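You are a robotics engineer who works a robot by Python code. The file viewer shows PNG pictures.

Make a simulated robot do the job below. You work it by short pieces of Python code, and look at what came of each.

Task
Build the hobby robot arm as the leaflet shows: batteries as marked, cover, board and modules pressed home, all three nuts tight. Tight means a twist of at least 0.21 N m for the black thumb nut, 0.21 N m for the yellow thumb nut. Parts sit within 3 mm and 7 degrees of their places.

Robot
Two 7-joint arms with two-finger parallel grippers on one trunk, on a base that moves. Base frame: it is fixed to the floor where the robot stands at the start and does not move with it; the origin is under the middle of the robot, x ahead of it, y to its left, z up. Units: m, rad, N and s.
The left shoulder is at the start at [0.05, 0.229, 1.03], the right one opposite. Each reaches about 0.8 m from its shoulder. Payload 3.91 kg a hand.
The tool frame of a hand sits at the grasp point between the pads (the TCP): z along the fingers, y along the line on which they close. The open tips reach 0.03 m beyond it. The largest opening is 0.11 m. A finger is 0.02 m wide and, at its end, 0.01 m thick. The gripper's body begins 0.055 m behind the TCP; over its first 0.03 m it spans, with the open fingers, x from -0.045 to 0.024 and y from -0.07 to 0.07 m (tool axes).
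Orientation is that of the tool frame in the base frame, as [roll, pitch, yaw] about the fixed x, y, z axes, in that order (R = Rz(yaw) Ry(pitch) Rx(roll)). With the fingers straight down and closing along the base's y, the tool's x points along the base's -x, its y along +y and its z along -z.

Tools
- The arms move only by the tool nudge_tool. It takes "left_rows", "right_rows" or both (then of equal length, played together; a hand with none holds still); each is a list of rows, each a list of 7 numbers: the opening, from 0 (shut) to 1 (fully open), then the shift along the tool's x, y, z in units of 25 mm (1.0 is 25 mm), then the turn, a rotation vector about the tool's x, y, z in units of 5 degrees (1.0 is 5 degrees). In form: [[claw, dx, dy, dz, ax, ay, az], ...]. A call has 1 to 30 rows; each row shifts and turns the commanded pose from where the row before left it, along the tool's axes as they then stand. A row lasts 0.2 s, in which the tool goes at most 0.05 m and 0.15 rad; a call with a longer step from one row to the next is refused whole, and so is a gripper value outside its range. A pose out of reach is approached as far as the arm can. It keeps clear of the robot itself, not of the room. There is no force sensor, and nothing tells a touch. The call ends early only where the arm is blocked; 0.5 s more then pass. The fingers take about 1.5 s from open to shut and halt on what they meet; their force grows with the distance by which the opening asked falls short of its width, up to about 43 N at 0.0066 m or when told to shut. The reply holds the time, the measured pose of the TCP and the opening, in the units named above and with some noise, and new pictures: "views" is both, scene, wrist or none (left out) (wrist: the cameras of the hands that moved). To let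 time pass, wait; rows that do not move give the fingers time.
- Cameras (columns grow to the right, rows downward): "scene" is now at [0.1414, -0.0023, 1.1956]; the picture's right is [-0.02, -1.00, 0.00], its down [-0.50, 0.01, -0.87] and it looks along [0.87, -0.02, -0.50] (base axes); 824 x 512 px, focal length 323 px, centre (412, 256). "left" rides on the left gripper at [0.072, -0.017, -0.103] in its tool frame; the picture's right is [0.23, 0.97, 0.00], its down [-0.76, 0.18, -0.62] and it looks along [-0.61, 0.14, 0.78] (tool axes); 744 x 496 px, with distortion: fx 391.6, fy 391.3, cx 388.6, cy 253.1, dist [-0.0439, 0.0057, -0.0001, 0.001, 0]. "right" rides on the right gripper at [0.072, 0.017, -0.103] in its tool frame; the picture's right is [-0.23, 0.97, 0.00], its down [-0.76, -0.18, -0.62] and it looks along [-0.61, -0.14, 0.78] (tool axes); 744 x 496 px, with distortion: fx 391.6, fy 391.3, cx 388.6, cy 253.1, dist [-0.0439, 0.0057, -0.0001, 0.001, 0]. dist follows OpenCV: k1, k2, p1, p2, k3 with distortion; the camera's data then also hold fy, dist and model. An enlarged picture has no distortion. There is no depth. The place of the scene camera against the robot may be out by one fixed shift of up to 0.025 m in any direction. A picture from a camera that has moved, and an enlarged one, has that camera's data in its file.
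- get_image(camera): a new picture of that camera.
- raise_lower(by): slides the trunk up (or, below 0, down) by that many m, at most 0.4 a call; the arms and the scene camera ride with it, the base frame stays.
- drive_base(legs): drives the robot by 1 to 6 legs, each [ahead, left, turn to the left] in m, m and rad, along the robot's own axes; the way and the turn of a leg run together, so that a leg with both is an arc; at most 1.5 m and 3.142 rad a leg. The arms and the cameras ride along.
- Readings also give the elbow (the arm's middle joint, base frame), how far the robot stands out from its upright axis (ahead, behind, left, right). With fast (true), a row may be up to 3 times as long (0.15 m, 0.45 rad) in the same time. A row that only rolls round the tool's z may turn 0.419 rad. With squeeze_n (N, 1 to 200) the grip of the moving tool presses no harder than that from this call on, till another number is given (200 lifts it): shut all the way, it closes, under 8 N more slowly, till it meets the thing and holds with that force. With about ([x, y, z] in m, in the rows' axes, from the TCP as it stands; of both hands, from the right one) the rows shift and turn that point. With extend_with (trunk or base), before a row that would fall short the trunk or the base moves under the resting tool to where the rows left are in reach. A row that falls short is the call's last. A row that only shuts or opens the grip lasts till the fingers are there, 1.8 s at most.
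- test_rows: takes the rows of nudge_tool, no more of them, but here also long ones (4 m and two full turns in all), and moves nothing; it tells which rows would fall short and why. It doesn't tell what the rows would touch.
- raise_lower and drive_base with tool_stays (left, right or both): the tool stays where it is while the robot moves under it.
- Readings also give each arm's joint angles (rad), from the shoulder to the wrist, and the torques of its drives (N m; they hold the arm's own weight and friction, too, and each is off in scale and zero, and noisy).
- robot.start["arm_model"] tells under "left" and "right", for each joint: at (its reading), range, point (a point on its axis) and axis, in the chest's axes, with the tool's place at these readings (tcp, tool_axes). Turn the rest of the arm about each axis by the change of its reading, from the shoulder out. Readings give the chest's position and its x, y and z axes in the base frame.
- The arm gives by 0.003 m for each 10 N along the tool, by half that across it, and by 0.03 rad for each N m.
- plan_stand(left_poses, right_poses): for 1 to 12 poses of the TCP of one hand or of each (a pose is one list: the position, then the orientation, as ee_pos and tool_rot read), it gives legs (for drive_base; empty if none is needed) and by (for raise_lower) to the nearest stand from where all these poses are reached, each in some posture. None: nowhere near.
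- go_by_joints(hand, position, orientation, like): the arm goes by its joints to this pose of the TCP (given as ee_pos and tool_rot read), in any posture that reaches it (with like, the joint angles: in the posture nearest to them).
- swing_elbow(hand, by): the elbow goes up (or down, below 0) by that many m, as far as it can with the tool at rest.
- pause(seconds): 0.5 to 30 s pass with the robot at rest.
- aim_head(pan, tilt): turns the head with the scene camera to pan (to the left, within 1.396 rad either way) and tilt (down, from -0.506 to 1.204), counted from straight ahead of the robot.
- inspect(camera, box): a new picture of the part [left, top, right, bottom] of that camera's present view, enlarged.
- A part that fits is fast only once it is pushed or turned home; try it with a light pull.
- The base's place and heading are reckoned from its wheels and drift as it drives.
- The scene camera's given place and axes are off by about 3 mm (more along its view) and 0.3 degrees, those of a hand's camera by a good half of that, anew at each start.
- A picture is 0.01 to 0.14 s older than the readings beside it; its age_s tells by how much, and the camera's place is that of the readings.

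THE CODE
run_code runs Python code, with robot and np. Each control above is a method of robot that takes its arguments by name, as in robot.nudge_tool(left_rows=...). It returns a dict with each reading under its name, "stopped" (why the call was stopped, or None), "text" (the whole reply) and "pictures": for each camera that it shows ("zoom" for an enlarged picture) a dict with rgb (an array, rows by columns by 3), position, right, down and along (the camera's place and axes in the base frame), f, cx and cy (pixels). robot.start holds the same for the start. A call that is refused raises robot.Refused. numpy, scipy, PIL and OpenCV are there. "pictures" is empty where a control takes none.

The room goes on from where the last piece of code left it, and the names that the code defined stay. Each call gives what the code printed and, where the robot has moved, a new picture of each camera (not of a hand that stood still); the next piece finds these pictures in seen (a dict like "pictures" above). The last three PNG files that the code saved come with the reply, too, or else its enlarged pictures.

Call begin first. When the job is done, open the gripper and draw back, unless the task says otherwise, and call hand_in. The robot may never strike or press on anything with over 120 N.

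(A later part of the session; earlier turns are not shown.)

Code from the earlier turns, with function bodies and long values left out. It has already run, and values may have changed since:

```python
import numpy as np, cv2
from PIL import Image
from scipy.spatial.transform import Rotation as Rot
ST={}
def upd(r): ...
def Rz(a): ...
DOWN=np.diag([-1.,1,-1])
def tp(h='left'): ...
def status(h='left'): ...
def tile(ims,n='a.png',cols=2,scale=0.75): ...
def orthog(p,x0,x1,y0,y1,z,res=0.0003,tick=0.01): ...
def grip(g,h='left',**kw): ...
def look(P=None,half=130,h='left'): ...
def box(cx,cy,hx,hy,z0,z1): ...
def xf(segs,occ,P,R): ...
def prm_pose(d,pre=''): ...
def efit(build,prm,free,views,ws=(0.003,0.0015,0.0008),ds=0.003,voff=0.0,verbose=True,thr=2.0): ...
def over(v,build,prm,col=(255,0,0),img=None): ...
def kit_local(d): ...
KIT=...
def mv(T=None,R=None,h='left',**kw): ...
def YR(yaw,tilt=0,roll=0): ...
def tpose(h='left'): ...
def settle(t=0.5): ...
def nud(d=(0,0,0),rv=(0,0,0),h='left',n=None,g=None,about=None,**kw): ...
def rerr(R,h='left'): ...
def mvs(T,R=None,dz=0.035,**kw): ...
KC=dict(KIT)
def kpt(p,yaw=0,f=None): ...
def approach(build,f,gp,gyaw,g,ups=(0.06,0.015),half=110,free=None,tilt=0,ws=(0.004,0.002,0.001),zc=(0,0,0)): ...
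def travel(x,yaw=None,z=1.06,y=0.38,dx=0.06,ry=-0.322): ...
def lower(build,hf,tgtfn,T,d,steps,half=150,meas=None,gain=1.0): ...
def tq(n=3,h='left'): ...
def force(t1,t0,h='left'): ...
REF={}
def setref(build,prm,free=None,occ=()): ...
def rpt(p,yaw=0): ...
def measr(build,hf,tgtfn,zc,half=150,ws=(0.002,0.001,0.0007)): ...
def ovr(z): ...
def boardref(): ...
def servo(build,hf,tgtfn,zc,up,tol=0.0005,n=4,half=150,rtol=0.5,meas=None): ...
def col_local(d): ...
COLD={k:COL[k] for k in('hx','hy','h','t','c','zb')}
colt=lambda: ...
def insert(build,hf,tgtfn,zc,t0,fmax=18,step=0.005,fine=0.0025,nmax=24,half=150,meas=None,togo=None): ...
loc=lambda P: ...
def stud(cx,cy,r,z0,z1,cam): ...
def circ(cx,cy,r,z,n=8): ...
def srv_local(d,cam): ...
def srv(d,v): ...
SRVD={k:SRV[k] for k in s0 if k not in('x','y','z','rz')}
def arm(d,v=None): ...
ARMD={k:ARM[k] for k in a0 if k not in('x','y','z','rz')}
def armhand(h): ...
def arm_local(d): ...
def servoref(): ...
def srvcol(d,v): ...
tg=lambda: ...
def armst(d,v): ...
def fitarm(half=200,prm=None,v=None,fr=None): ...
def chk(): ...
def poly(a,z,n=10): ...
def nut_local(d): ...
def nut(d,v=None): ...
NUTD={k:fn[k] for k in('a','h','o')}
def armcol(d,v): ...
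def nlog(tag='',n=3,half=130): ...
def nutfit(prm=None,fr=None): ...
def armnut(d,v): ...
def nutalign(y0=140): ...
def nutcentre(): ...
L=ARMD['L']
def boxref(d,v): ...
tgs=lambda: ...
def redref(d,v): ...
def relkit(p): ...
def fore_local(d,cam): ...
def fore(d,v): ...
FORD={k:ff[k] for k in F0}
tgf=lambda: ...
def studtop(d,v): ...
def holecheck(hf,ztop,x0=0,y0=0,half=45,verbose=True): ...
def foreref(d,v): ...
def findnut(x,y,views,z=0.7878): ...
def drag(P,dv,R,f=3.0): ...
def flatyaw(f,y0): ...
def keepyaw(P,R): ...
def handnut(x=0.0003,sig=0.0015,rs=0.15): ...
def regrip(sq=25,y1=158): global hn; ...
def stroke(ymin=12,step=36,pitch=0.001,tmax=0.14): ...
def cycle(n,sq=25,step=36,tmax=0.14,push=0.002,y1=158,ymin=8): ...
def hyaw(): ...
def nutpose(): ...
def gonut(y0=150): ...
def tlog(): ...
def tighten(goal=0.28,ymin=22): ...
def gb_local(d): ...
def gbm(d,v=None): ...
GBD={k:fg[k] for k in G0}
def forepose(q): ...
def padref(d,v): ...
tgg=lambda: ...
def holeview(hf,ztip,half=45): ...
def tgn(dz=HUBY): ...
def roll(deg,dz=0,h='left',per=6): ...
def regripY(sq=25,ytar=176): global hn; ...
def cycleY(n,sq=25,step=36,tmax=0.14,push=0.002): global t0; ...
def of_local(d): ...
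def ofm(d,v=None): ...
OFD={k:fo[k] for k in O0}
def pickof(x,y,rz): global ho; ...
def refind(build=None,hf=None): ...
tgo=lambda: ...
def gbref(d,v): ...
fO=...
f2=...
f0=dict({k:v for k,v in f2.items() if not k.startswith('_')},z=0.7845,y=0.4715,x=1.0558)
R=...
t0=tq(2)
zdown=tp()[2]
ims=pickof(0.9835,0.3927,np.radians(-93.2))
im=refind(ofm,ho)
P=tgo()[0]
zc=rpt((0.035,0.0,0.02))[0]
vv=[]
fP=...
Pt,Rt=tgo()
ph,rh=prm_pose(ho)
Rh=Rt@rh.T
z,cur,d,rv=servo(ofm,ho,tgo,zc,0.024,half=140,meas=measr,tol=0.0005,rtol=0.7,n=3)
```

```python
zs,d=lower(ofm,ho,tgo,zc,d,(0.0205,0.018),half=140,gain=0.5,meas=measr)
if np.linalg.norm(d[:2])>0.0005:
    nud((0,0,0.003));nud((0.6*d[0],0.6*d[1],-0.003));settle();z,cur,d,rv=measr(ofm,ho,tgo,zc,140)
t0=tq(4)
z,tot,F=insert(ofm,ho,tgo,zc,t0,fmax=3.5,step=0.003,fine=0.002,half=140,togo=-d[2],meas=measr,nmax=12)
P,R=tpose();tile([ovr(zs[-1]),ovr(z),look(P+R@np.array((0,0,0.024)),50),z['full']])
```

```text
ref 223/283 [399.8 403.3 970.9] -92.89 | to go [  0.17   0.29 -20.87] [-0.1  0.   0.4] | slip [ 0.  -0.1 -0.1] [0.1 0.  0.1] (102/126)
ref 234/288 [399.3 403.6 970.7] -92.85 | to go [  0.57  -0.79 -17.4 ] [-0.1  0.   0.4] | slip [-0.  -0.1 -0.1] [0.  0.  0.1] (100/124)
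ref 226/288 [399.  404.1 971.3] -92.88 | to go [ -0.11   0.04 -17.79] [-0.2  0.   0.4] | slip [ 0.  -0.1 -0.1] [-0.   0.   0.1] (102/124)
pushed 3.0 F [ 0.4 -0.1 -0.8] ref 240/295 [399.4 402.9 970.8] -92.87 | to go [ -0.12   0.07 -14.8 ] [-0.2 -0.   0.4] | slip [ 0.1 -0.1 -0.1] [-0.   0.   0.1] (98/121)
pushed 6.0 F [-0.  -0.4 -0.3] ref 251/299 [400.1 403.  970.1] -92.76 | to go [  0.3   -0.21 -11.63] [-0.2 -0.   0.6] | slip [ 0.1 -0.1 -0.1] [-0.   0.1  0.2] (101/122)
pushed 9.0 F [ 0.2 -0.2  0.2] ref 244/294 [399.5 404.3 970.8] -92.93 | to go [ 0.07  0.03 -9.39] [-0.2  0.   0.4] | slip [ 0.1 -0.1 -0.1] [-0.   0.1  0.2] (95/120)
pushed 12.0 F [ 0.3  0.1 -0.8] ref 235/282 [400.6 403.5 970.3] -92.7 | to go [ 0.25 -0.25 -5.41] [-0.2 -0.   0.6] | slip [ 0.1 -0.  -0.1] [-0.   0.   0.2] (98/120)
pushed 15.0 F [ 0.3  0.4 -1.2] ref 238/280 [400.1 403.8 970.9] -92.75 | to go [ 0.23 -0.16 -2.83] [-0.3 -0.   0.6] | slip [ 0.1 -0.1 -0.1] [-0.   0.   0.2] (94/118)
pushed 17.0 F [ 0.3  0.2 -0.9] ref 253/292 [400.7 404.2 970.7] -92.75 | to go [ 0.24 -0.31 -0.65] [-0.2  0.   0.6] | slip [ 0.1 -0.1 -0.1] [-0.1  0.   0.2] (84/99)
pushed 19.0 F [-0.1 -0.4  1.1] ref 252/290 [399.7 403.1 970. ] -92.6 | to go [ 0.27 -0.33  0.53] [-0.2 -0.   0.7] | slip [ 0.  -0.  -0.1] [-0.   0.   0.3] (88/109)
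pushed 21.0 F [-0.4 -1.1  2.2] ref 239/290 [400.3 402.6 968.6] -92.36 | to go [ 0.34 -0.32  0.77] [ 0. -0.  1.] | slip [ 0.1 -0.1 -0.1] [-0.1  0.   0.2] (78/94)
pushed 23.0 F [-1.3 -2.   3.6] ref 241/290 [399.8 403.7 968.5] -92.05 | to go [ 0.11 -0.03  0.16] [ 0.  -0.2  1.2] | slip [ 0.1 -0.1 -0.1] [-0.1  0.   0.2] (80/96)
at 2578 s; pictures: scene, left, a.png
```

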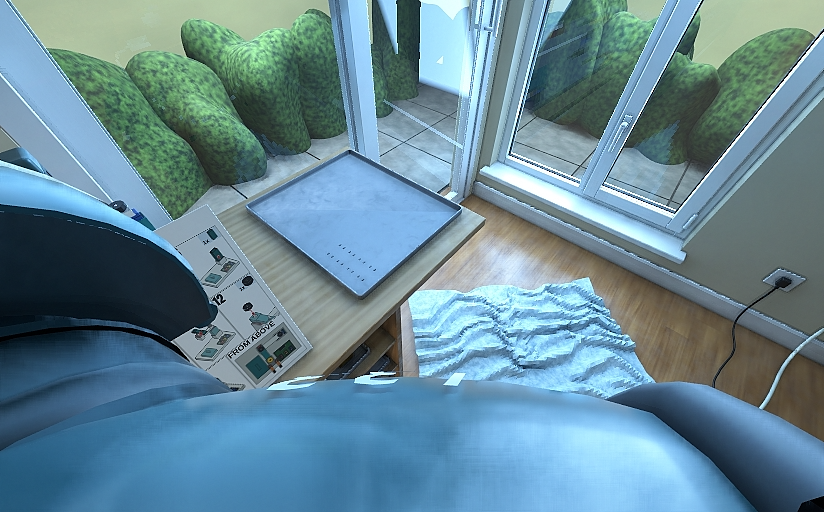

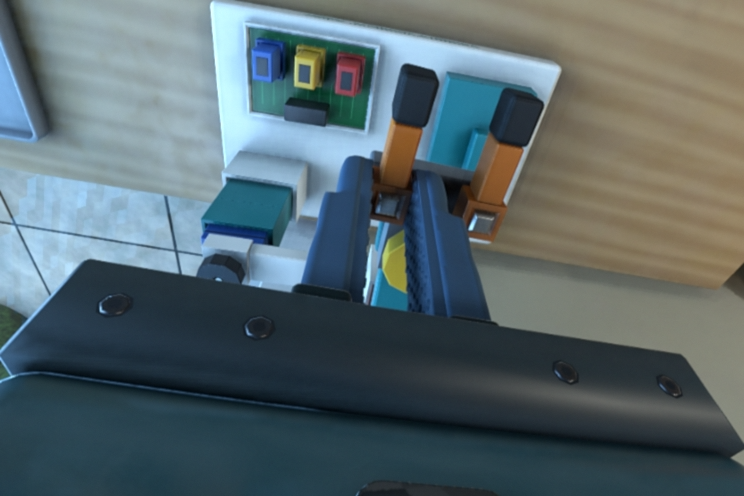

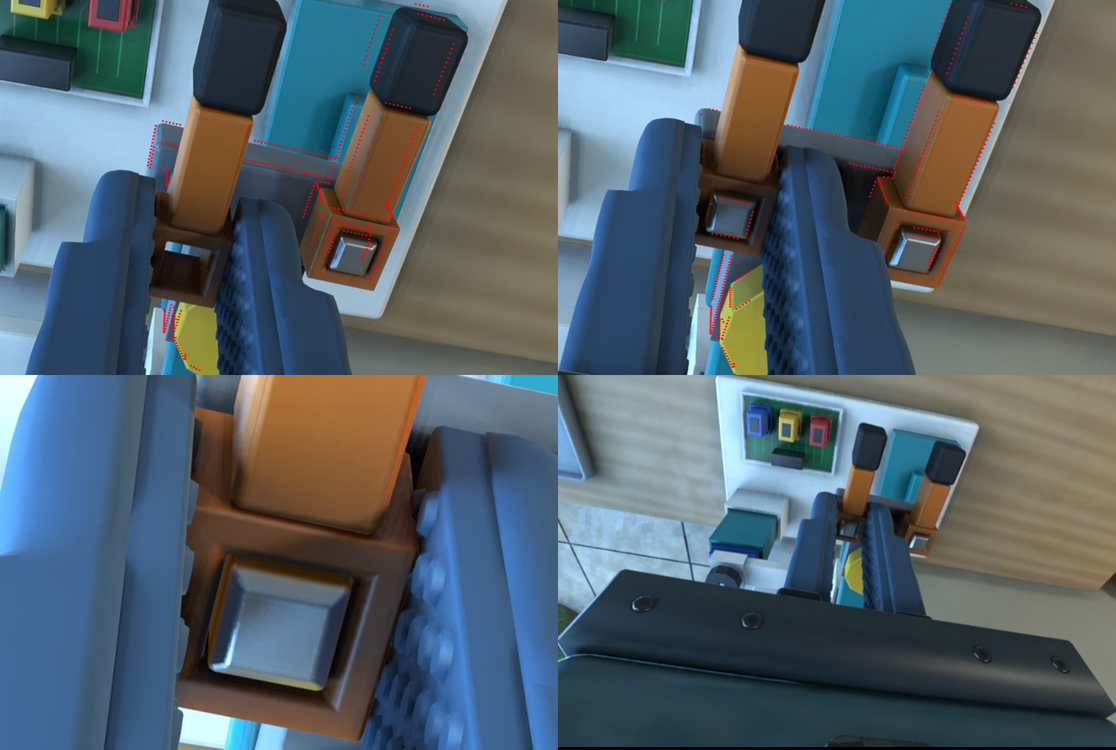

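```python
nud((0,0,0.004));print(force(tq(2),t0));grip(0.2);settle();nud((0,0,0.04),n=3);grip(0.95)
E=lambda *a: Rot.from_euler('xyz',a).as_matrix()
def chain(d):
    """poses of all parts in the kit's frame"""
    o={};g=lambda k: d.get(k,0.0)
    def sub(par,p,R,k): P0,R0=par;return P0+R0@(np.array(p,float)+[g(k+'x'),g(k+'y'),g(k+'z')]),R0@R@E(g(k+'rx'),g(k+'ry'),g(k+'rz'))
    I=np.eye(3)
    o['col']=sub((np.zeros(3),I),(KIT['sx'],KIT['sy'],-0.0008),I,'c_')
    o['blue']=sub(o['col'],(0,0,0.0707),I,'b_')
    o['arm']=sub(o['blue'],(0,0,SRVD['h']-ARMD['ab']),Rz(np.pi),'a_')
    o['nut1']=sub(o['blue'],(0,0,0.061),I,'n_')
    o['red']=sub(o['arm'],(L,0,0.0097),Rz(np.pi/2),'r_')
    o['fore']=sub(o['red'],(0,0,SRVD['h']),I,'f_')
    o['nut2']=sub(o['red'],(0,0,0.061),I,'m_')
    o['gb']=sub(o['fore'],(FORD['L'],0,FORD['ph']+0.0003),I,'g_')
    o['nut3']=sub(o['fore'],(FORD['L'],0,FORD['ph']+0.0175),I,'y_')
    o['A']=sub(o['gb'],(GBD['px'],-GBD['py'],GBD['bh']+0.0003),I,'A_')
    o['B']=sub(o['gb'],(GBD['px'],GBD['py'],GBD['bh']+0.0003),I,'B_')
    return o
KX=KC['extra'][:7]
def whole(d,v):
    P,R=prm_pose(d);cam=R.T@(v['position']-P);o=chain(d);S,O=kit_local(dict(KC));S=list(S);O=list(O)+KX
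    lc=lambda k: o[k][1].T@(cam-o[k][0])
    nl=nut_local(NUTD);nl=(nl[0],nl[1]+[box(0,0,0.006,0.006,-0.003,0.008)])
    for k,m in dict(col=col_local(COLD),blue=srv_local(SRVD,lc('blue')),arm=arm_local(ARMD),nut1=nl,red=srv_local(SRVD,lc('red')),fore=fore_local(FORD,lc('fore')),nut2=nl,gb=gb_local(GBD),nut3=nl,A=of_local(OFD),B=of_local(OFD)).items():
        a,b=xf(*m,*o[k]);S+=a;O+=b
    return xf(S,O,P,R)
def survey():
    out=[]
    for T,y,c,h in[((0.45,0.43,1.09),90,(0.45,0.44,0.94),300),((0.43,0.38,1.075),90,(0.44,0.43,0.95),300),((0.49,0.42,1.05),150,(0.45,0.46,0.93),260),((0.385,0.42,1.07),30,(0.42,0.44,0.95),260)]:
        mvs(T,YR(y));settle();z=look(np.array(c),h);out+=[z]
    return out
sv=survey();tile(sv,scale=0.9)
```

```text
[ 0.2863 -0.1361  0.0857]
at 2594 s; pictures: scene, left, a.png
```

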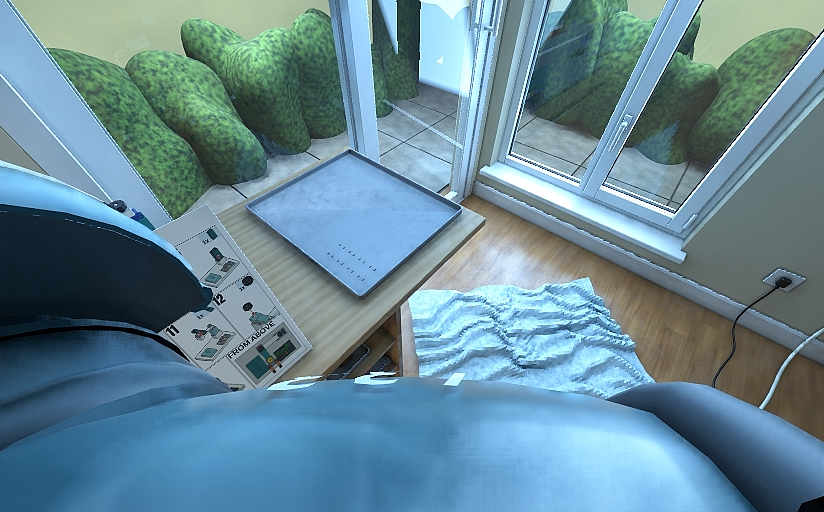

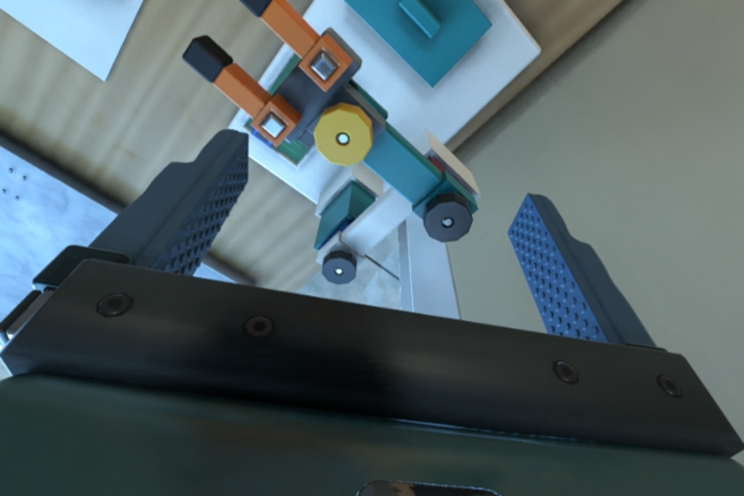

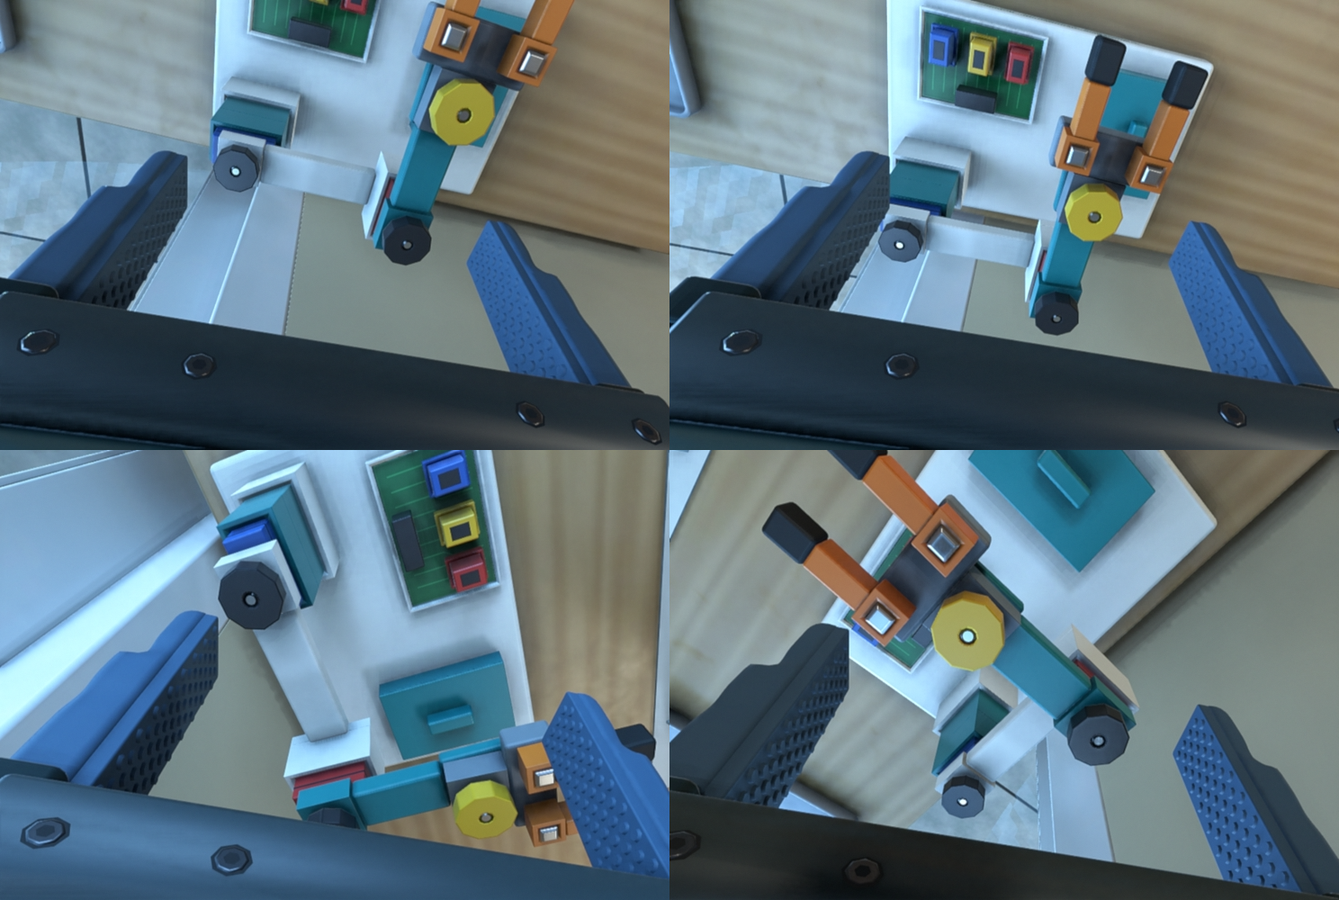

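```python
import time
def fitall(sv,init=None):
    d=dict(init) if init else dict(x=KC['x'],y=KC['y'],z=0.8037,rz=KC['rz'],c_rz=0,b_rz=0,a_rz=np.radians(-0.5),a_ry=np.radians(1),f_rz=np.radians(0.5),g_rz=np.radians(-3.3),A_ry=0.035,B_ry=0.035,n_rz=np.radians(-55),m_rz=np.radians(-164-90),y_rz=np.radians(120))
    fr=dict(x=0.002,y=0.002,z=0.0015,rz=0.01)
    for k in 'cbarfgAB':
        fr.update({k+'_x':0.0003,k+'_y':0.0003,k+'_z':0.0006,k+'_rz':0.025,k+'_rx':0.008,k+'_ry':0.012})
    for k in 'nmy': fr.update({k+'_z':0.0006,k+'_rz':0.08})
    for k in fr: d.setdefault(k,0.0)
    t=time.time();f=efit(whole,d,fr,sv,ws=(0.004,0.0025,0.0015,0.0008),ds=0.003,voff=0.0007,verbose=False);print(f['_in'],f['_n'],round(time.time()-t))
    print('kit',(prm_pose(f)[0]*1000).round(1),round(np.degrees(f['rz']),2))
    o=chain(f);n=chain({})
    for k,p in zip(['col','blue','arm','red','fore','gb','A','B'],'cbarfgAB'):
        print('%5s'%k,'to parent',np.round([f[p+'_'+a]*1000 for a in 'xyz'],1),np.degrees([f[p+'_r'+a] for a in 'xyz']).round(1),'| to base',((o[k][0]-n[k][0])*1000).round(1),np.degrees(Rot.from_matrix(o[k][1]@n[k][1].T).as_rotvec()).round(1))
    print('nuts z',[round(f[k+'_z']*1000,1) for k in 'nmy'],'angles',[round(np.degrees(f[k+'_rz']),1) for k in 'nmy'])
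    return f
fW=fitall(sv)
tile([over(w,whole,fW) for w in fW['_views']],scale=0.95)
```

```text
2674 4089 20
kit [423.  434.2 803.6] 0.73
  col to parent [-0.   0.  -0.2] [ 0.3 -0.4 -0.2] | to base [-0.   0.  -0.2] [ 0.3 -0.4 -0.2]
 blue to parent [-0.1 -0.2  0.4] [ 0.3 -0.7 -0.1] | to base [-0.7 -0.6  0.2] [ 0.6 -1.1 -0.3]
  arm to parent [-0.2 -0.2  1. ] [ 0.   0.7 -0.9] | to base [-1.6 -1.2  1.2] [ 0.6 -1.8 -1.3]
  red to parent [-0.2  0.2  0.5] [-0.2  0.4 -0.1] | to base [-1.7  0.7 -1.5] [ 1.1 -1.6 -1.4]
 fore to parent [-0.   0.8  0.3] [-0.4 -0.6  1.1] | to base [-2.2 -0.1 -1.3] [ 0.5 -1.2 -0.3]
   gb to parent [0.3 1.  0.8] [-0.6 -0.4 -2.6] | to base [-1.7 -0.4 -1.1] [ 0.2 -0.6 -2.9]
    A to parent [-0.   0.2 -0. ] [-0.2  1.7 -3.2] | to base [-3.   0.5 -1.4] [ 1.9 -0.5 -6.1]
    B to parent [0.  0.2 0.8] [0.  1.8 0.8] | to base [-3.  -1.4 -0.2] [ 1.9 -0.6 -2.1]
nuts z [np.float64(0.5), np.float64(0.4), np.float64(-0.3)] angles [np.float64(-55.1), np.float64(-253.8), np.float64(122.4)]
at 2594 s; pictures: a.png
```

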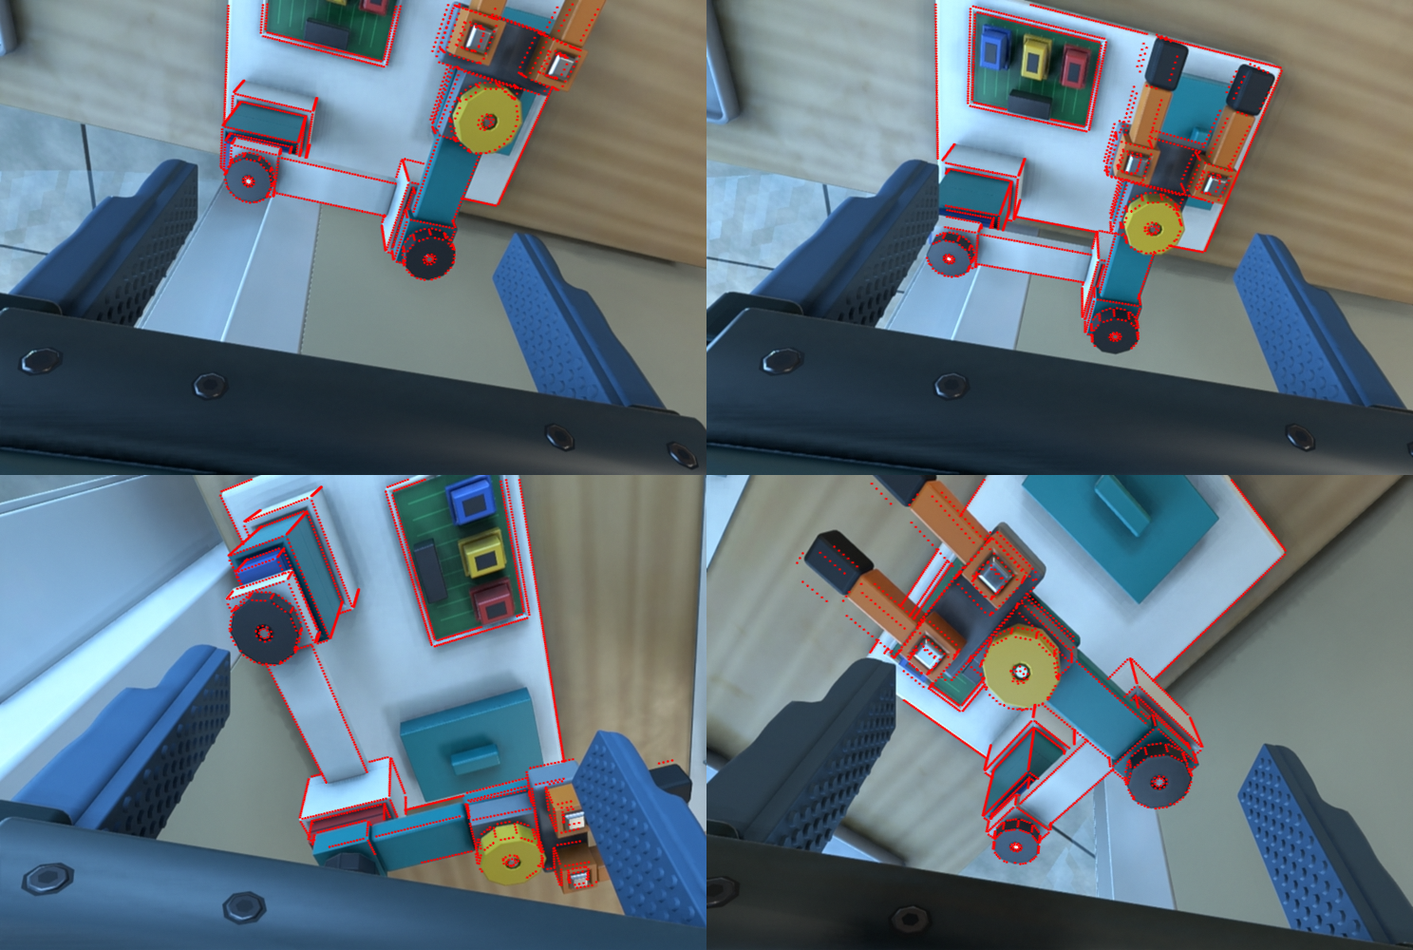

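```python
init={k:v for k,v in fW.items() if not k.startswith('_')}
init.update(g_x=0,g_y=0,g_z=0,f_y=0,f_x=0,A_rz=0,B_rz=0,B_z=0,g_rz=np.radians(-3.3),f_rz=np.radians(-0.3),g_rx=0,g_ry=0,f_rx=0,f_ry=0)
fW=fitall(sv,init)
init={k:v for k,v in fW.items() if not k.startswith('_')};fW=fitall(sv,init)
tile([over(w,whole,fW) for w in fW['_views']],scale=0.95)
```

```text
3124 4149 12
kit [423.  434.2 803.6] 0.73
  col to parent [-0.   0.  -0.3] [ 0.3 -0.4 -0.2] | to base [-0.   0.  -0.3] [ 0.3 -0.4 -0.2]
 blue to parent [-0.1 -0.3  0.4] [ 0.3 -0.8 -0. ] | to base [-0.6 -0.6  0.1] [ 0.6 -1.2 -0.2]
  arm to parent [-0.2 -0.2  1.3] [ 0.   0.7 -1. ] | to base [-1.6 -1.3  1.4] [ 0.6 -1.9 -1.3]
  red to parent [-0.1  0.3  0.6] [-0.2  0.5 -0.1] | to base [-1.8  0.7 -1.4] [ 1.1 -1.7 -1.4]
 fore to parent [-0.1 -0.   0.5] [-0.1 -0.1  0.8] | to base [-3.1 -0.1 -0.9] [ 1.1 -1.7 -0.6]
   gb to parent [-0.1 -0.2  0.7] [-0.1 -0.5 -2.6] | to base [-4.3 -0.1 -1.6] [ 0.6 -1.6 -3.2]
    A to parent [-0.1  0.1  0.1] [-0.5  1.9  0.4] | to base [-5.9  0.9 -2.2] [ 2.5 -1.1 -2.8]
    B to parent [-0.1 -0.1  0.3] [ 0.2  2.  -0.1] | to base [-6.3 -1.  -1.1] [ 2.5 -1.8 -3.3]
nuts z [np.float64(0.8), np.float64(0.5), np.float64(0.6)] angles [np.float64(-55.3), np.float64(-253.5), np.float64(119.0)]
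3149 4149 13
kit [422.9 434.2 803.6] 0.73
  col to parent [-0.  -0.  -0.4] [ 0.2 -0.4 -0.2] | to base [-0.  -0.  -0.4] [ 0.2 -0.4 -0.2]
 blue to parent [-0.  -0.4  0.4] [ 0.3 -0.8 -0.1] | to base [-0.5 -0.7 -0. ] [ 0.5 -1.2 -0.3]
  arm to parent [-0.2 -0.3  1.5] [ 0.   0.7 -1. ] | to base [-1.6 -1.3  1.4] [ 0.5 -1.9 -1.3]
  red to parent [-0.1  0.3  0.6] [-0.2  0.6 -0.4] | to base [-1.7  0.7 -1.4] [ 1.1 -1.7 -1.7]
 fore to parent [-0.1 -0.1  0.5] [-0.2  0.1  1.1] | to base [-3.1 -0.  -0.9] [ 1.2 -1.5 -0.6]
   gb to parent [-0.1 -0.2  0.9] [-0.1 -0.7 -2.5] | to base [-4.3 -0.1 -1.7] [ 0.6 -1.4 -3.1]
    A to parent [-0.1  0.1  0.2] [-0.7  2.   0.2] | to base [-6.   0.9 -2.2] [ 2.6 -0.7 -2.8]
    B to parent [-0.2 -0.2  0.5] [ 0.2  2.3 -0.2] | to base [-6.3 -1.  -1.1] [ 2.8 -1.7 -3.2]
nuts z [np.float64(0.9), np.float64(0.5), np.float64(0.9)] angles [np.float64(-55.1), np.float64(-253.2), np.float64(118.9)]
at 2594 s; pictures: a.png
```

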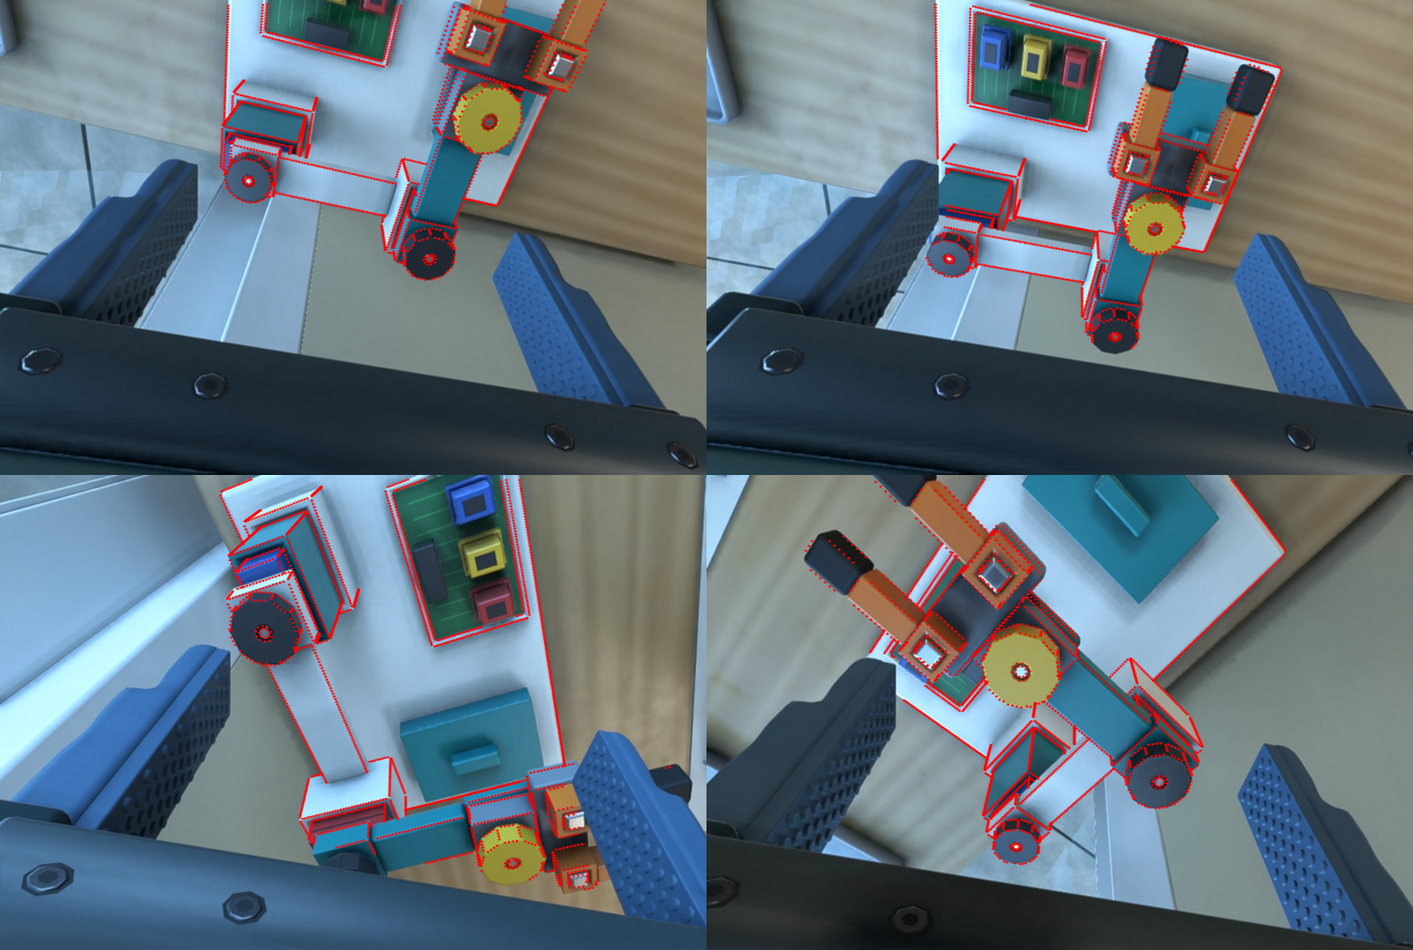

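```python
def abspose(f,k):
    P,R=prm_pose(f);p,r=chain(f)[k];return P+R@p,R@r
def nompose(f,k):
    P,R=prm_pose(f);p,r=chain({})[k];return P+R@p,R@r
Pg,Rg=abspose(fW,'gb');Pn,_=nompose(fW,'gb');e=Rot.from_matrix(Rg).as_euler('xyz');print(Pg,Pn)
q={k:v_ for k,v_ in fO.items() if not k.startswith('_')};q.update(x=Pg[0],y=Pg[1],z=Pg[2],rx=e[0],ry=e[1],rz=e[2],Bx=0,By=0,Bz=q['Az'],Bry=0.035,Brz=0)
setref(gbref,q,free=dict(x=0.002,y=0.002,z=0.001,rz=0.02,rx=0.003,ry=0.003))
zc=rpt((0.03,0,0.02))[0];end=rpt((0.025,-GBD['bw'],0.006))[0];print(end)
grip(0.7);w=ST['left_opening']/2
mvs((end[0]+w-0.005,end[1]+0.002,1.07),YR(60));mvs((end[0]+w-0.005,end[1]+0.002,1.05),YR(88));settle();z=measr(None,None,None,zc,170)
end=rpt((0.025,-GBD['bw'],0.006))[0];off=tp()-z['pose'][0]
mvs(np.array([end[0]+w-0.005,end[1]+0.002,end[2]+0.031])+off,YR(88));settle();z=measr(None,None,None,zc,170);t0=tq(3);ims=[ovr(z)];x0=REF['prm']['x']
for i in range(9):
    nud((0.003 if i==0 else 0.0012,0,0));F=force(tq(2),t0);print('F',F.round(1),end=' ')
    if i>1: REF['prm']['x']+=0.0005
    z=measr(None,None,None,zc,170)
    if REF['prm']['x']-x0>0.0052 or F[0]<-5: break
ims.append(ovr(z))
nud((-0.008,0,0),n=3);settle();z=measr(None,None,None,zc,170);ims.append(ovr(z));print(x0)
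tile(ims+[z['full']])
```

```text
[0.3999 0.4037 0.9698] [0.4042 0.4038 0.9715]
[0.373  0.3797 0.975 ]
ref 666/823 [399.6 403.3 969.6] -92.43
ref 676/787 [399.2 403.1 969.5] -92.51
F [0.  0.2 0.9] ref 612/786 [400.7 403.4 969.5] -92.35
F [ 0.4 -0.  -0. ] ref 644/786 [399.9 403.5 969.4] -92.18
F [-0.9  0.2  1.5] ref 647/784 [400.6 402.8 969.9] -91.77
F [-0.6  0.2  0.3] ref 644/784 [400.6 402.7 970.1] -91.62
F [-1.2 -0.3  1.2] ref 652/784 [402.3 402.7 971. ] -91.06
F [-1.2  0.  -0.4] ref 666/784 [403.8 403.1 971.6] -90.5
F [-2.2 -0.5  0.7] ref 673/786 [405.  403.3 971.6] -89.9
ref 337/761 [404.6 403.3 972. ] -89.48
0.3991878100545406
at 2613 s; pictures: scene, left, a.png
```

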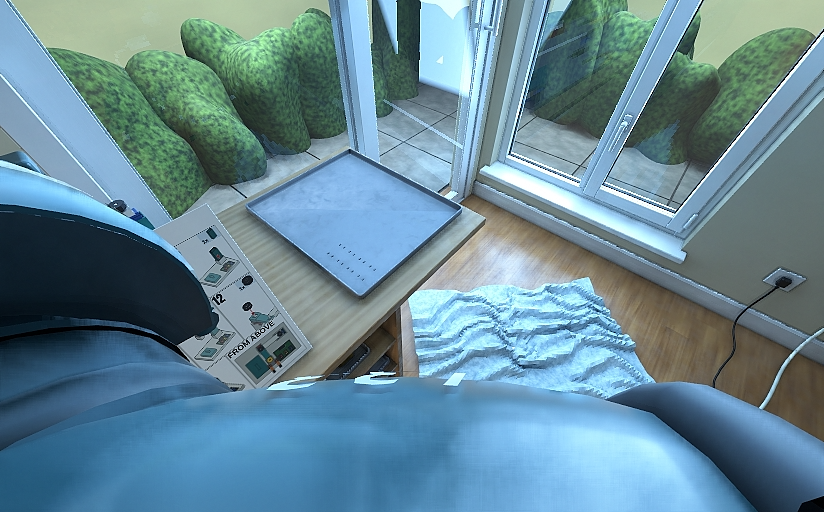

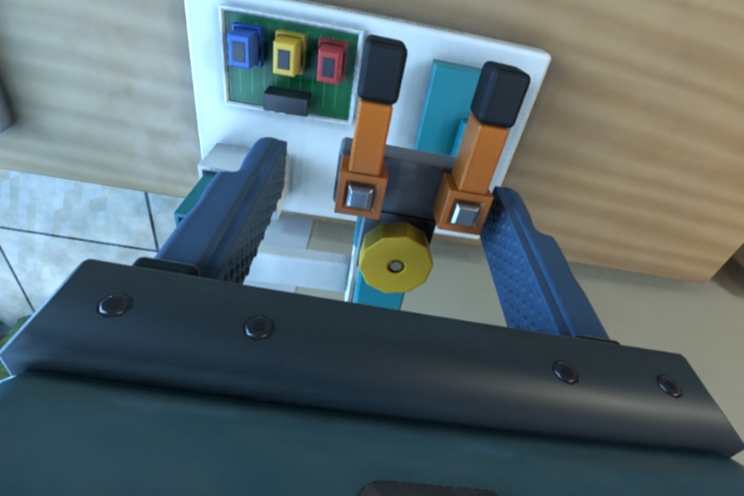

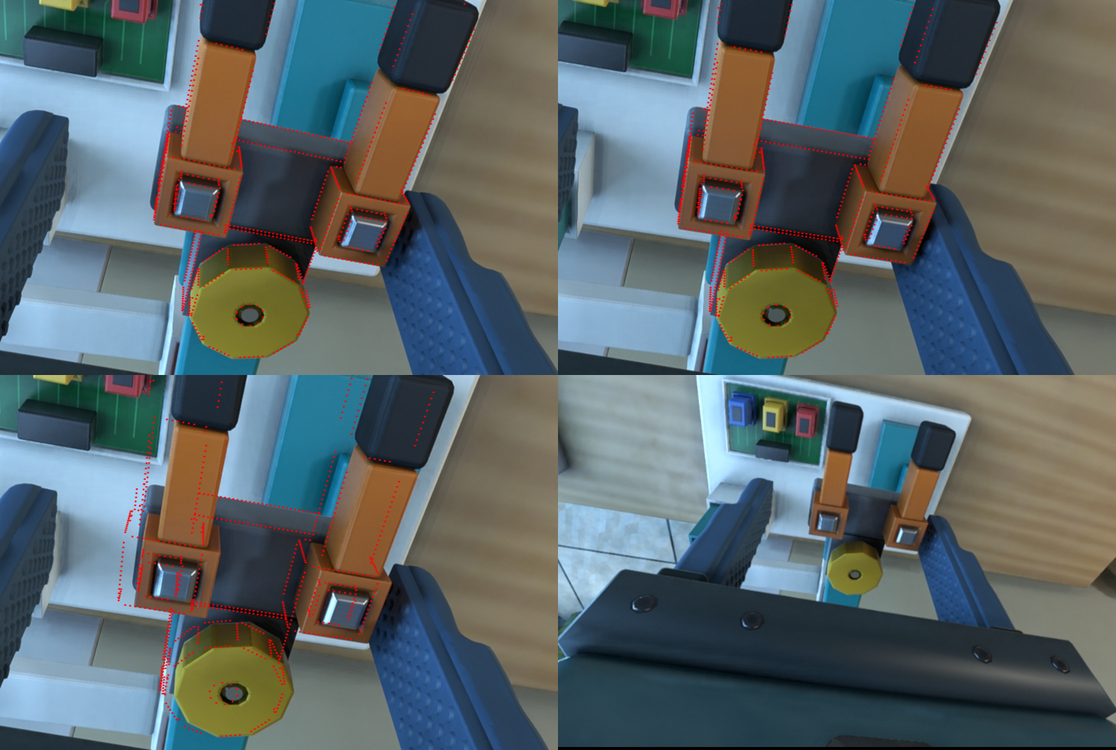

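```python
REF['prm'].update(x=0.4012,rz=np.radians(-91.6),z=0.9700);z=measr(None,None,None,zc,170,ws=(0.003,0.002,0.001,0.0007))
nud((-0.003,0,0));nud((0,0,0.06),n=4);grip(0.95)
sv=survey()
init={k:v for k,v in fW.items() if not k.startswith('_')};init['f_rz']+=np.radians(0.4)
for k in 'cbarfgAB': init[k+'_z']*=0.7
fW2=fitall(sv,init)
tile([over(w,whole,fW2) for w in fW2['_views']],scale=0.95)
```

```text
ref 654/770 [402.  404.2 970.5] -90.66
3050 4101 14
kit [423.3 434.2 803.3] 0.71
  col to parent [-0.  -0.1 -0.6] [ 0.1 -0.4 -0.2] | to base [-0.  -0.1 -0.6] [ 0.1 -0.4 -0.2]
 blue to parent [ 0.  -0.4  0.3] [ 0.1 -0.5 -0.1] | to base [-0.5 -0.6 -0.3] [ 0.3 -0.9 -0.3]
  arm to parent [-0.2 -0.3  1.4] [ 0.1  0.5 -0.6] | to base [-1.4 -1.1  1.1] [ 0.2 -1.4 -0.9]
  red to parent [-0.1  0.2  0.5] [-0.2  0.6 -0.6] | to base [-1.5  0.3 -1.1] [ 0.8 -1.2 -1.5]
 fore to parent [-0.2 -0.1  0.5] [-0.2  0.3  2. ] | to base [-2.5 -0.  -0.6] [ 1.1 -1.   0.5]
   gb to parent [ 0.  -0.3  0.9] [ 0.2 -0.8 -1.7] | to base [-2.3 -0.2 -1.1] [ 0.3 -1.1 -1.2]
    A to parent [-0.3  0.1  0.5] [-0.8  2.   0.3] | to base [-3.   0.4 -1.1] [ 2.2 -0.3 -0.9]
    B to parent [-0.3 -0.1  0.7] [0.2 2.5 0.2] | to base [-3.2 -0.3 -0.2] [ 2.8 -1.4 -1. ]
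nuts z [np.float64(0.8), np.float64(0.6), np.float64(1.3)] angles [np.float64(-54.8), np.float64(-253.0), np.float64(119.2)]
at 2626 s; pictures: scene, left, a.png
```

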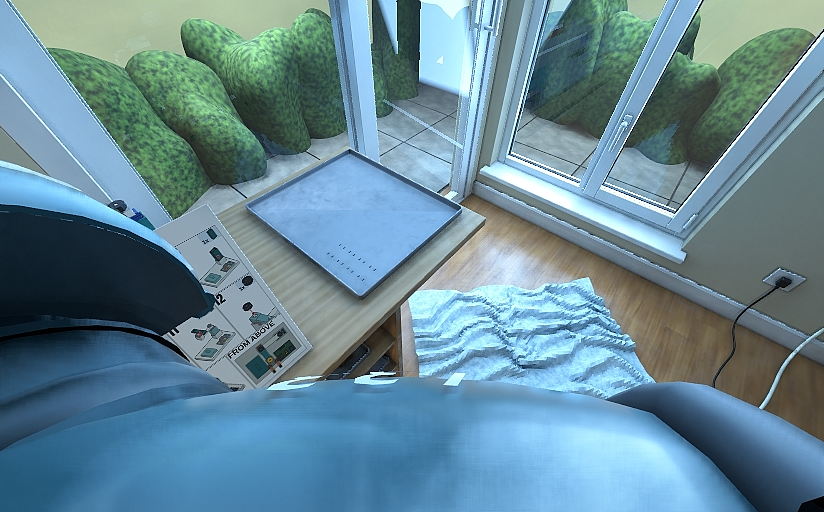

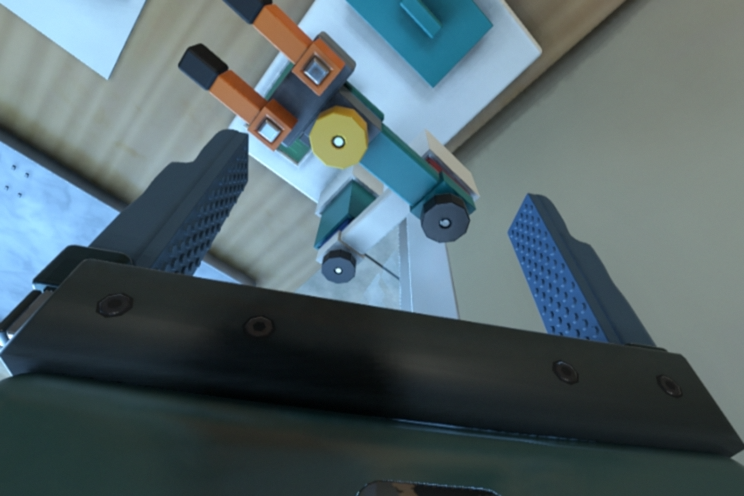

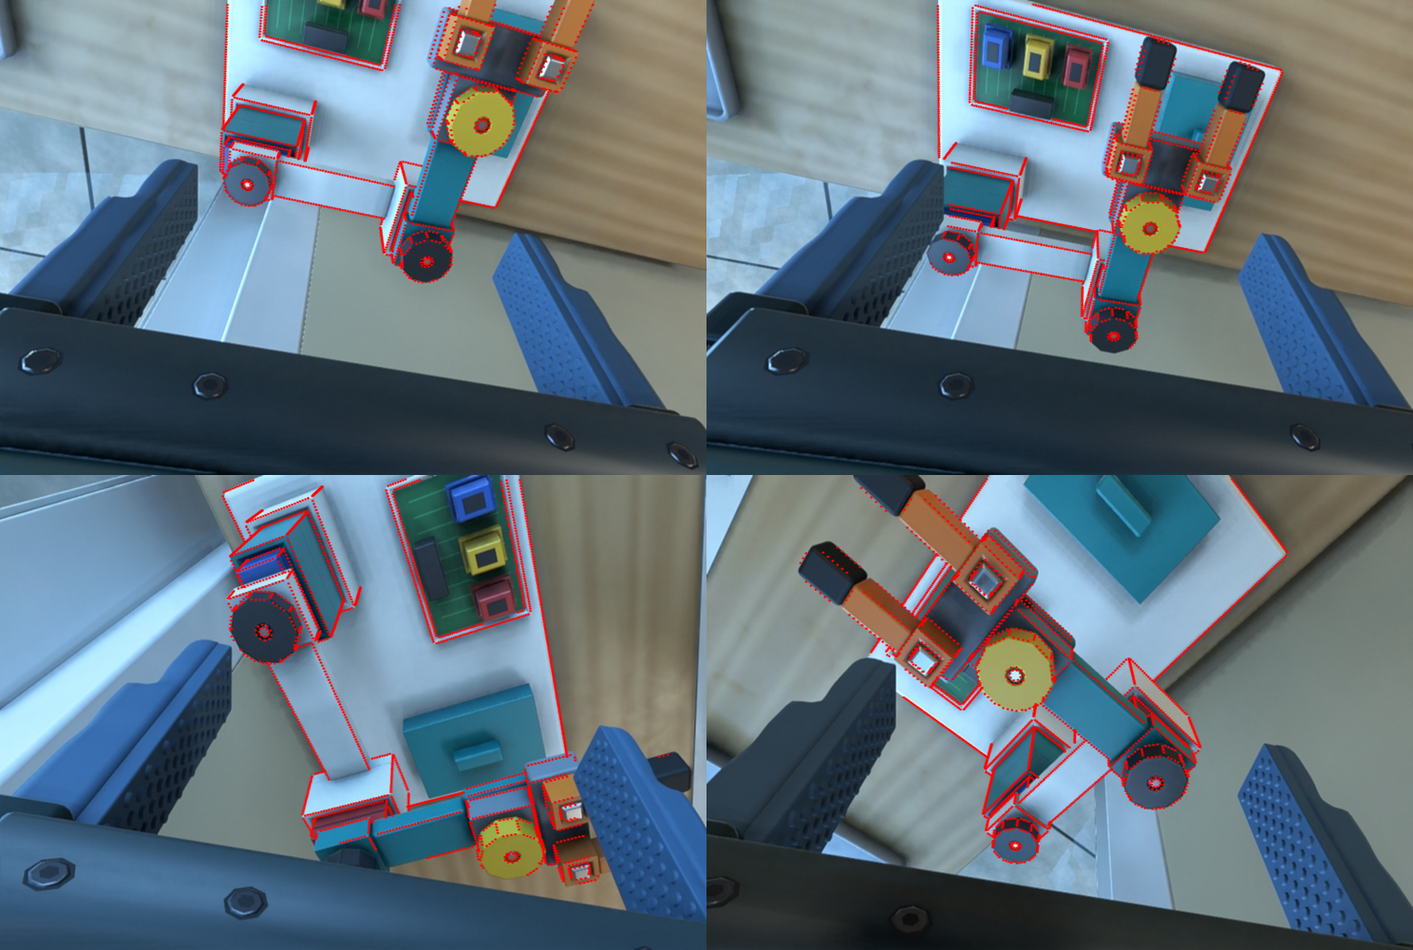

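```python
Pg,Rg=abspose(fW2,'gb');e=Rot.from_matrix(Rg).as_euler('xyz');print(Pg)
REF['prm'].update(x=Pg[0],y=Pg[1],z=Pg[2],rx=e[0],ry=e[1],rz=e[2])
zc=rpt((0.03,0,0.02))[0];end=rpt((0.025,-GBD['bw'],0.006))[0]
grip(0.7);w=ST['left_opening']/2
mvs((end[0]+w-0.005,end[1]+0.002,1.07),YR(60));mvs((end[0]+w-0.005,end[1]+0.002,1.05),YR(90));settle();z=measr(None,None,None,zc,170)
end=rpt((0.025,-GBD['bw'],0.006))[0];off=tp()-z['pose'][0]
mvs(np.array([end[0]+w-0.005,end[1]+0.002,end[2]+0.031])+off,YR(90));settle();z=measr(None,None,None,zc,170);t0=tq(3);ims=[ovr(z)];x0=REF['prm']['x']
for i in range(10):
    nud((0.003 if i==0 else 0.0012,0,0));F=force(tq(2),t0);print('F',F.round(1),end=' ')
    if i>1: REF['prm']['x']+=0.0005
    z=measr(None,None,None,zc,170)
    if REF['prm']['x']>0.4063 or F[0]<-3.8: break
ims.append(ovr(z))
for i in range(4):
    nud((-0.0025,0,0));settle();REF['prm']['x']-=0.0008*(i<3);z=measr(None,None,None,zc,170)
ims.append(ovr(z))
nud((-0.002,0,0));nud((0,0,0.06),n=4);grip(0.95)
sv=survey()
init={k:v for k,v in fW2.items() if not k.startswith('_')};init['f_rz']+=np.radians(0.3)
for k in 'cbarfgAB': init[k+'_z']*=0.7
fW3=fitall(sv,init)
tile([over(w,whole,fW3) for w in fW3['_views']],scale=0.95)
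```

```text
[0.4022 0.4036 0.9701]
ref 663/821 [402.4 402.7 970.6] -90.5
ref 646/774 [401.5 402.3 970.3] -90.52
F [-1.  -0.8  0.2] ref 309/759 [402.1 402.7 970.3] -91.25
F [-1.1 -0.4  1.2] ref 324/759 [402.4 403.6 970.2] -91.69
F [-2.2 -0.9  1.6] ref 301/754 [403.5 403.1 970.1] -92.03
F [-2.9 -1.4  1.6] ref 320/760 [404.6 404.1 971.7] -92.36
F [-2.9 -1.4  1.4] ref 222/737 [406.4 403.1 972.4] -92.49
ref 336/753 [405.8 403.3 971.6] -92.76
ref 542/781 [404.1 402.  971.9] -89.85
ref 666/778 [403.2 402.9 971.6] -88.78
ref 666/786 [403.8 402.9 971.1] -88.77
3117 4105 15
kit [422.9 434.  803.6] 0.74
  col to parent [-0.  -0.  -0.6] [ 0.1 -0.4 -0.1] | to base [-0.  -0.  -0.6] [ 0.1 -0.4 -0.1]
 blue to parent [ 0.  -0.4  0.3] [ 0.1 -0.6 -0.3] | to base [-0.4 -0.6 -0.3] [ 0.2 -1.  -0.5]
  arm to parent [-0.2 -0.3  1.4] [0.2 0.4 0. ] | to base [-1.3 -1.1  1. ] [ 0.1 -1.4 -0.5]
  red to parent [-0.1  0.3  0.5] [-0.3  0.6 -0.4] | to base [-1.4 -0.5 -1. ] [ 0.7 -1.1 -0.8]
 fore to parent [-0.2 -0.2  0.5] [-0.4  0.3  2.6] | to base [-2.4 -0.8 -0.5] [ 1.  -0.7  1.7]
   gb to parent [-0.  -0.1  1.4] [ 0.1 -0.7 -1.2] | to base [-0.4 -0.9 -0.4] [ 0.2 -0.8  0.6]
    A to parent [-0.3  0.1  0.4] [-1.   2.1 -0.1] | to base [-0.2 -0.8 -0.3] [2.4 0.2 0.5]
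    B to parent [-0.3 -0.2  0.6] [0.3 2.8 0. ] | to base [-0.5 -0.5  0.4] [ 3.  -1.1  0.6]
nuts z [np.float64(0.8), np.float64(0.6), np.float64(1.4)] angles [np.float64(-54.5), np.float64(-253.4), np.float64(119.2)]
at 2658 s; pictures: scene, a.png
```

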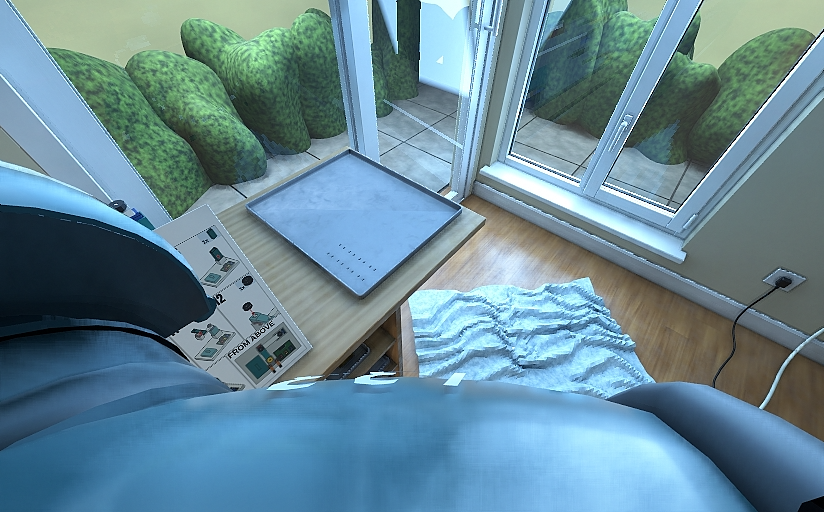

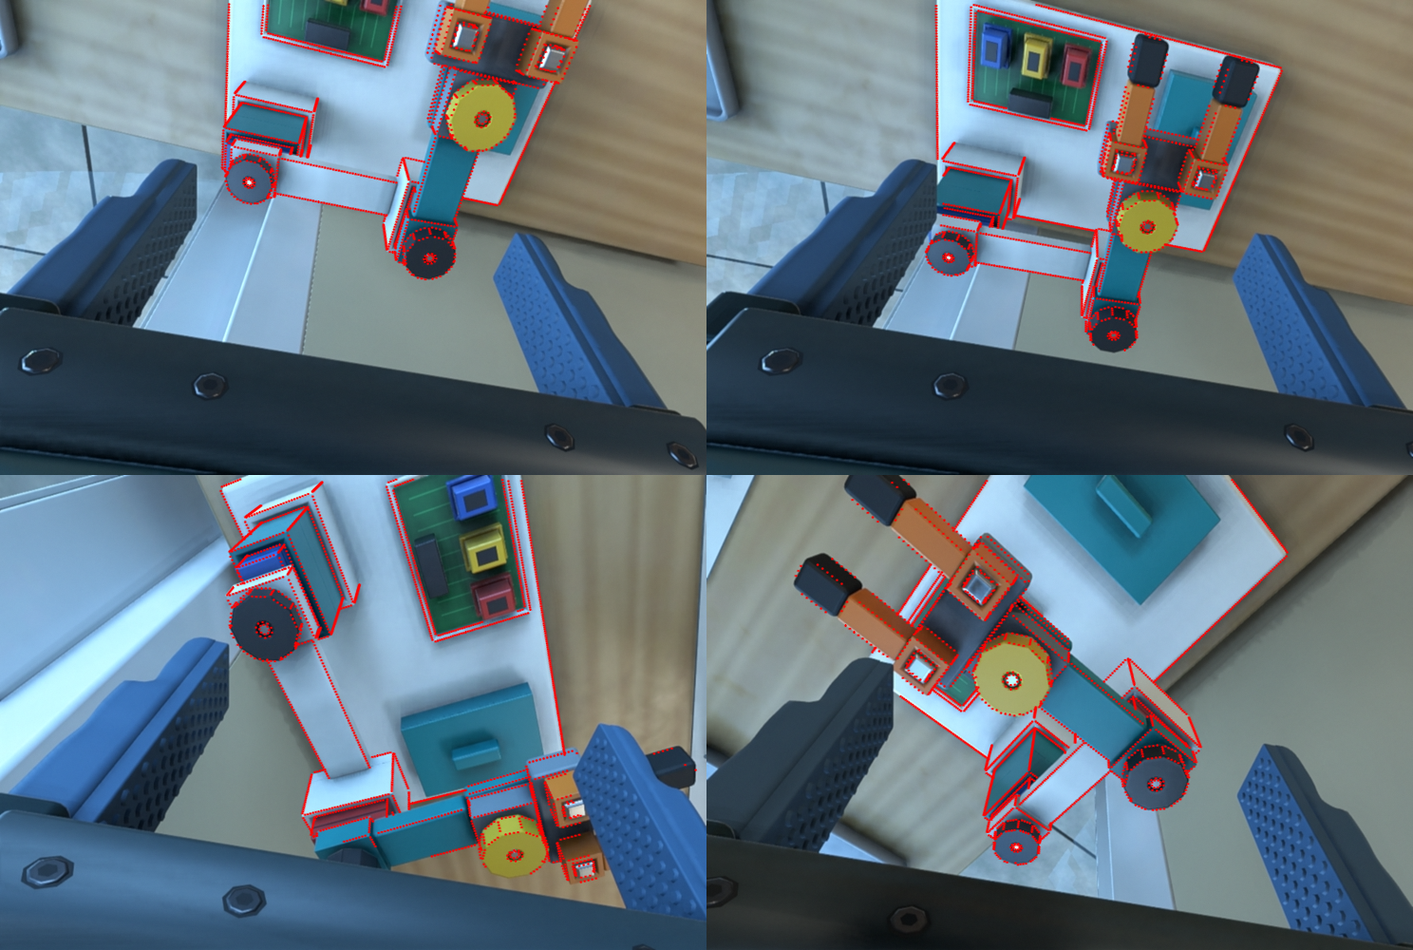

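```python
mvs((0.42,0.40,1.085),YR(60));mvs((0.43,0.40,1.09),YR(90));settle();top=look()
a=orthog(top,0.27,0.58,0.30,0.53,0.81,0.00042,tick=0.02)
mvs((0.50,0.39,1.06),YR(120));mvs((0.53,0.39,1.0),YR(150));settle()
b=look(kpt((0.055,-0.045,0.015))[0],130);c=look(kpt((-0.078,-0.0175,0.02))[0],130)
r=robot.inspect(camera='scene',box=[170,270,330,395]);lf=r['pictures']['zoom']['rgb']
lf=np.array(Image.fromarray(lf).rotate(-35,expand=False,resample=Image.BICUBIC))
status();tile([a,lf,b,c],scale=0.9)
```

```text
left T [0.5306 0.3896 0.9986] yaw 150.31 z [-0.0003 -0.0005 -1.    ] open 0.1045 q [-0.129, 2.058, -0.789, 1.36, 2.426, -0.93, 1.726] clear (array([0.28 , 0.218, 0.182]), array([0.387, 0.187, 1.356])) chest 1.226
at 2665 s; pictures: scene, left, a.png
```

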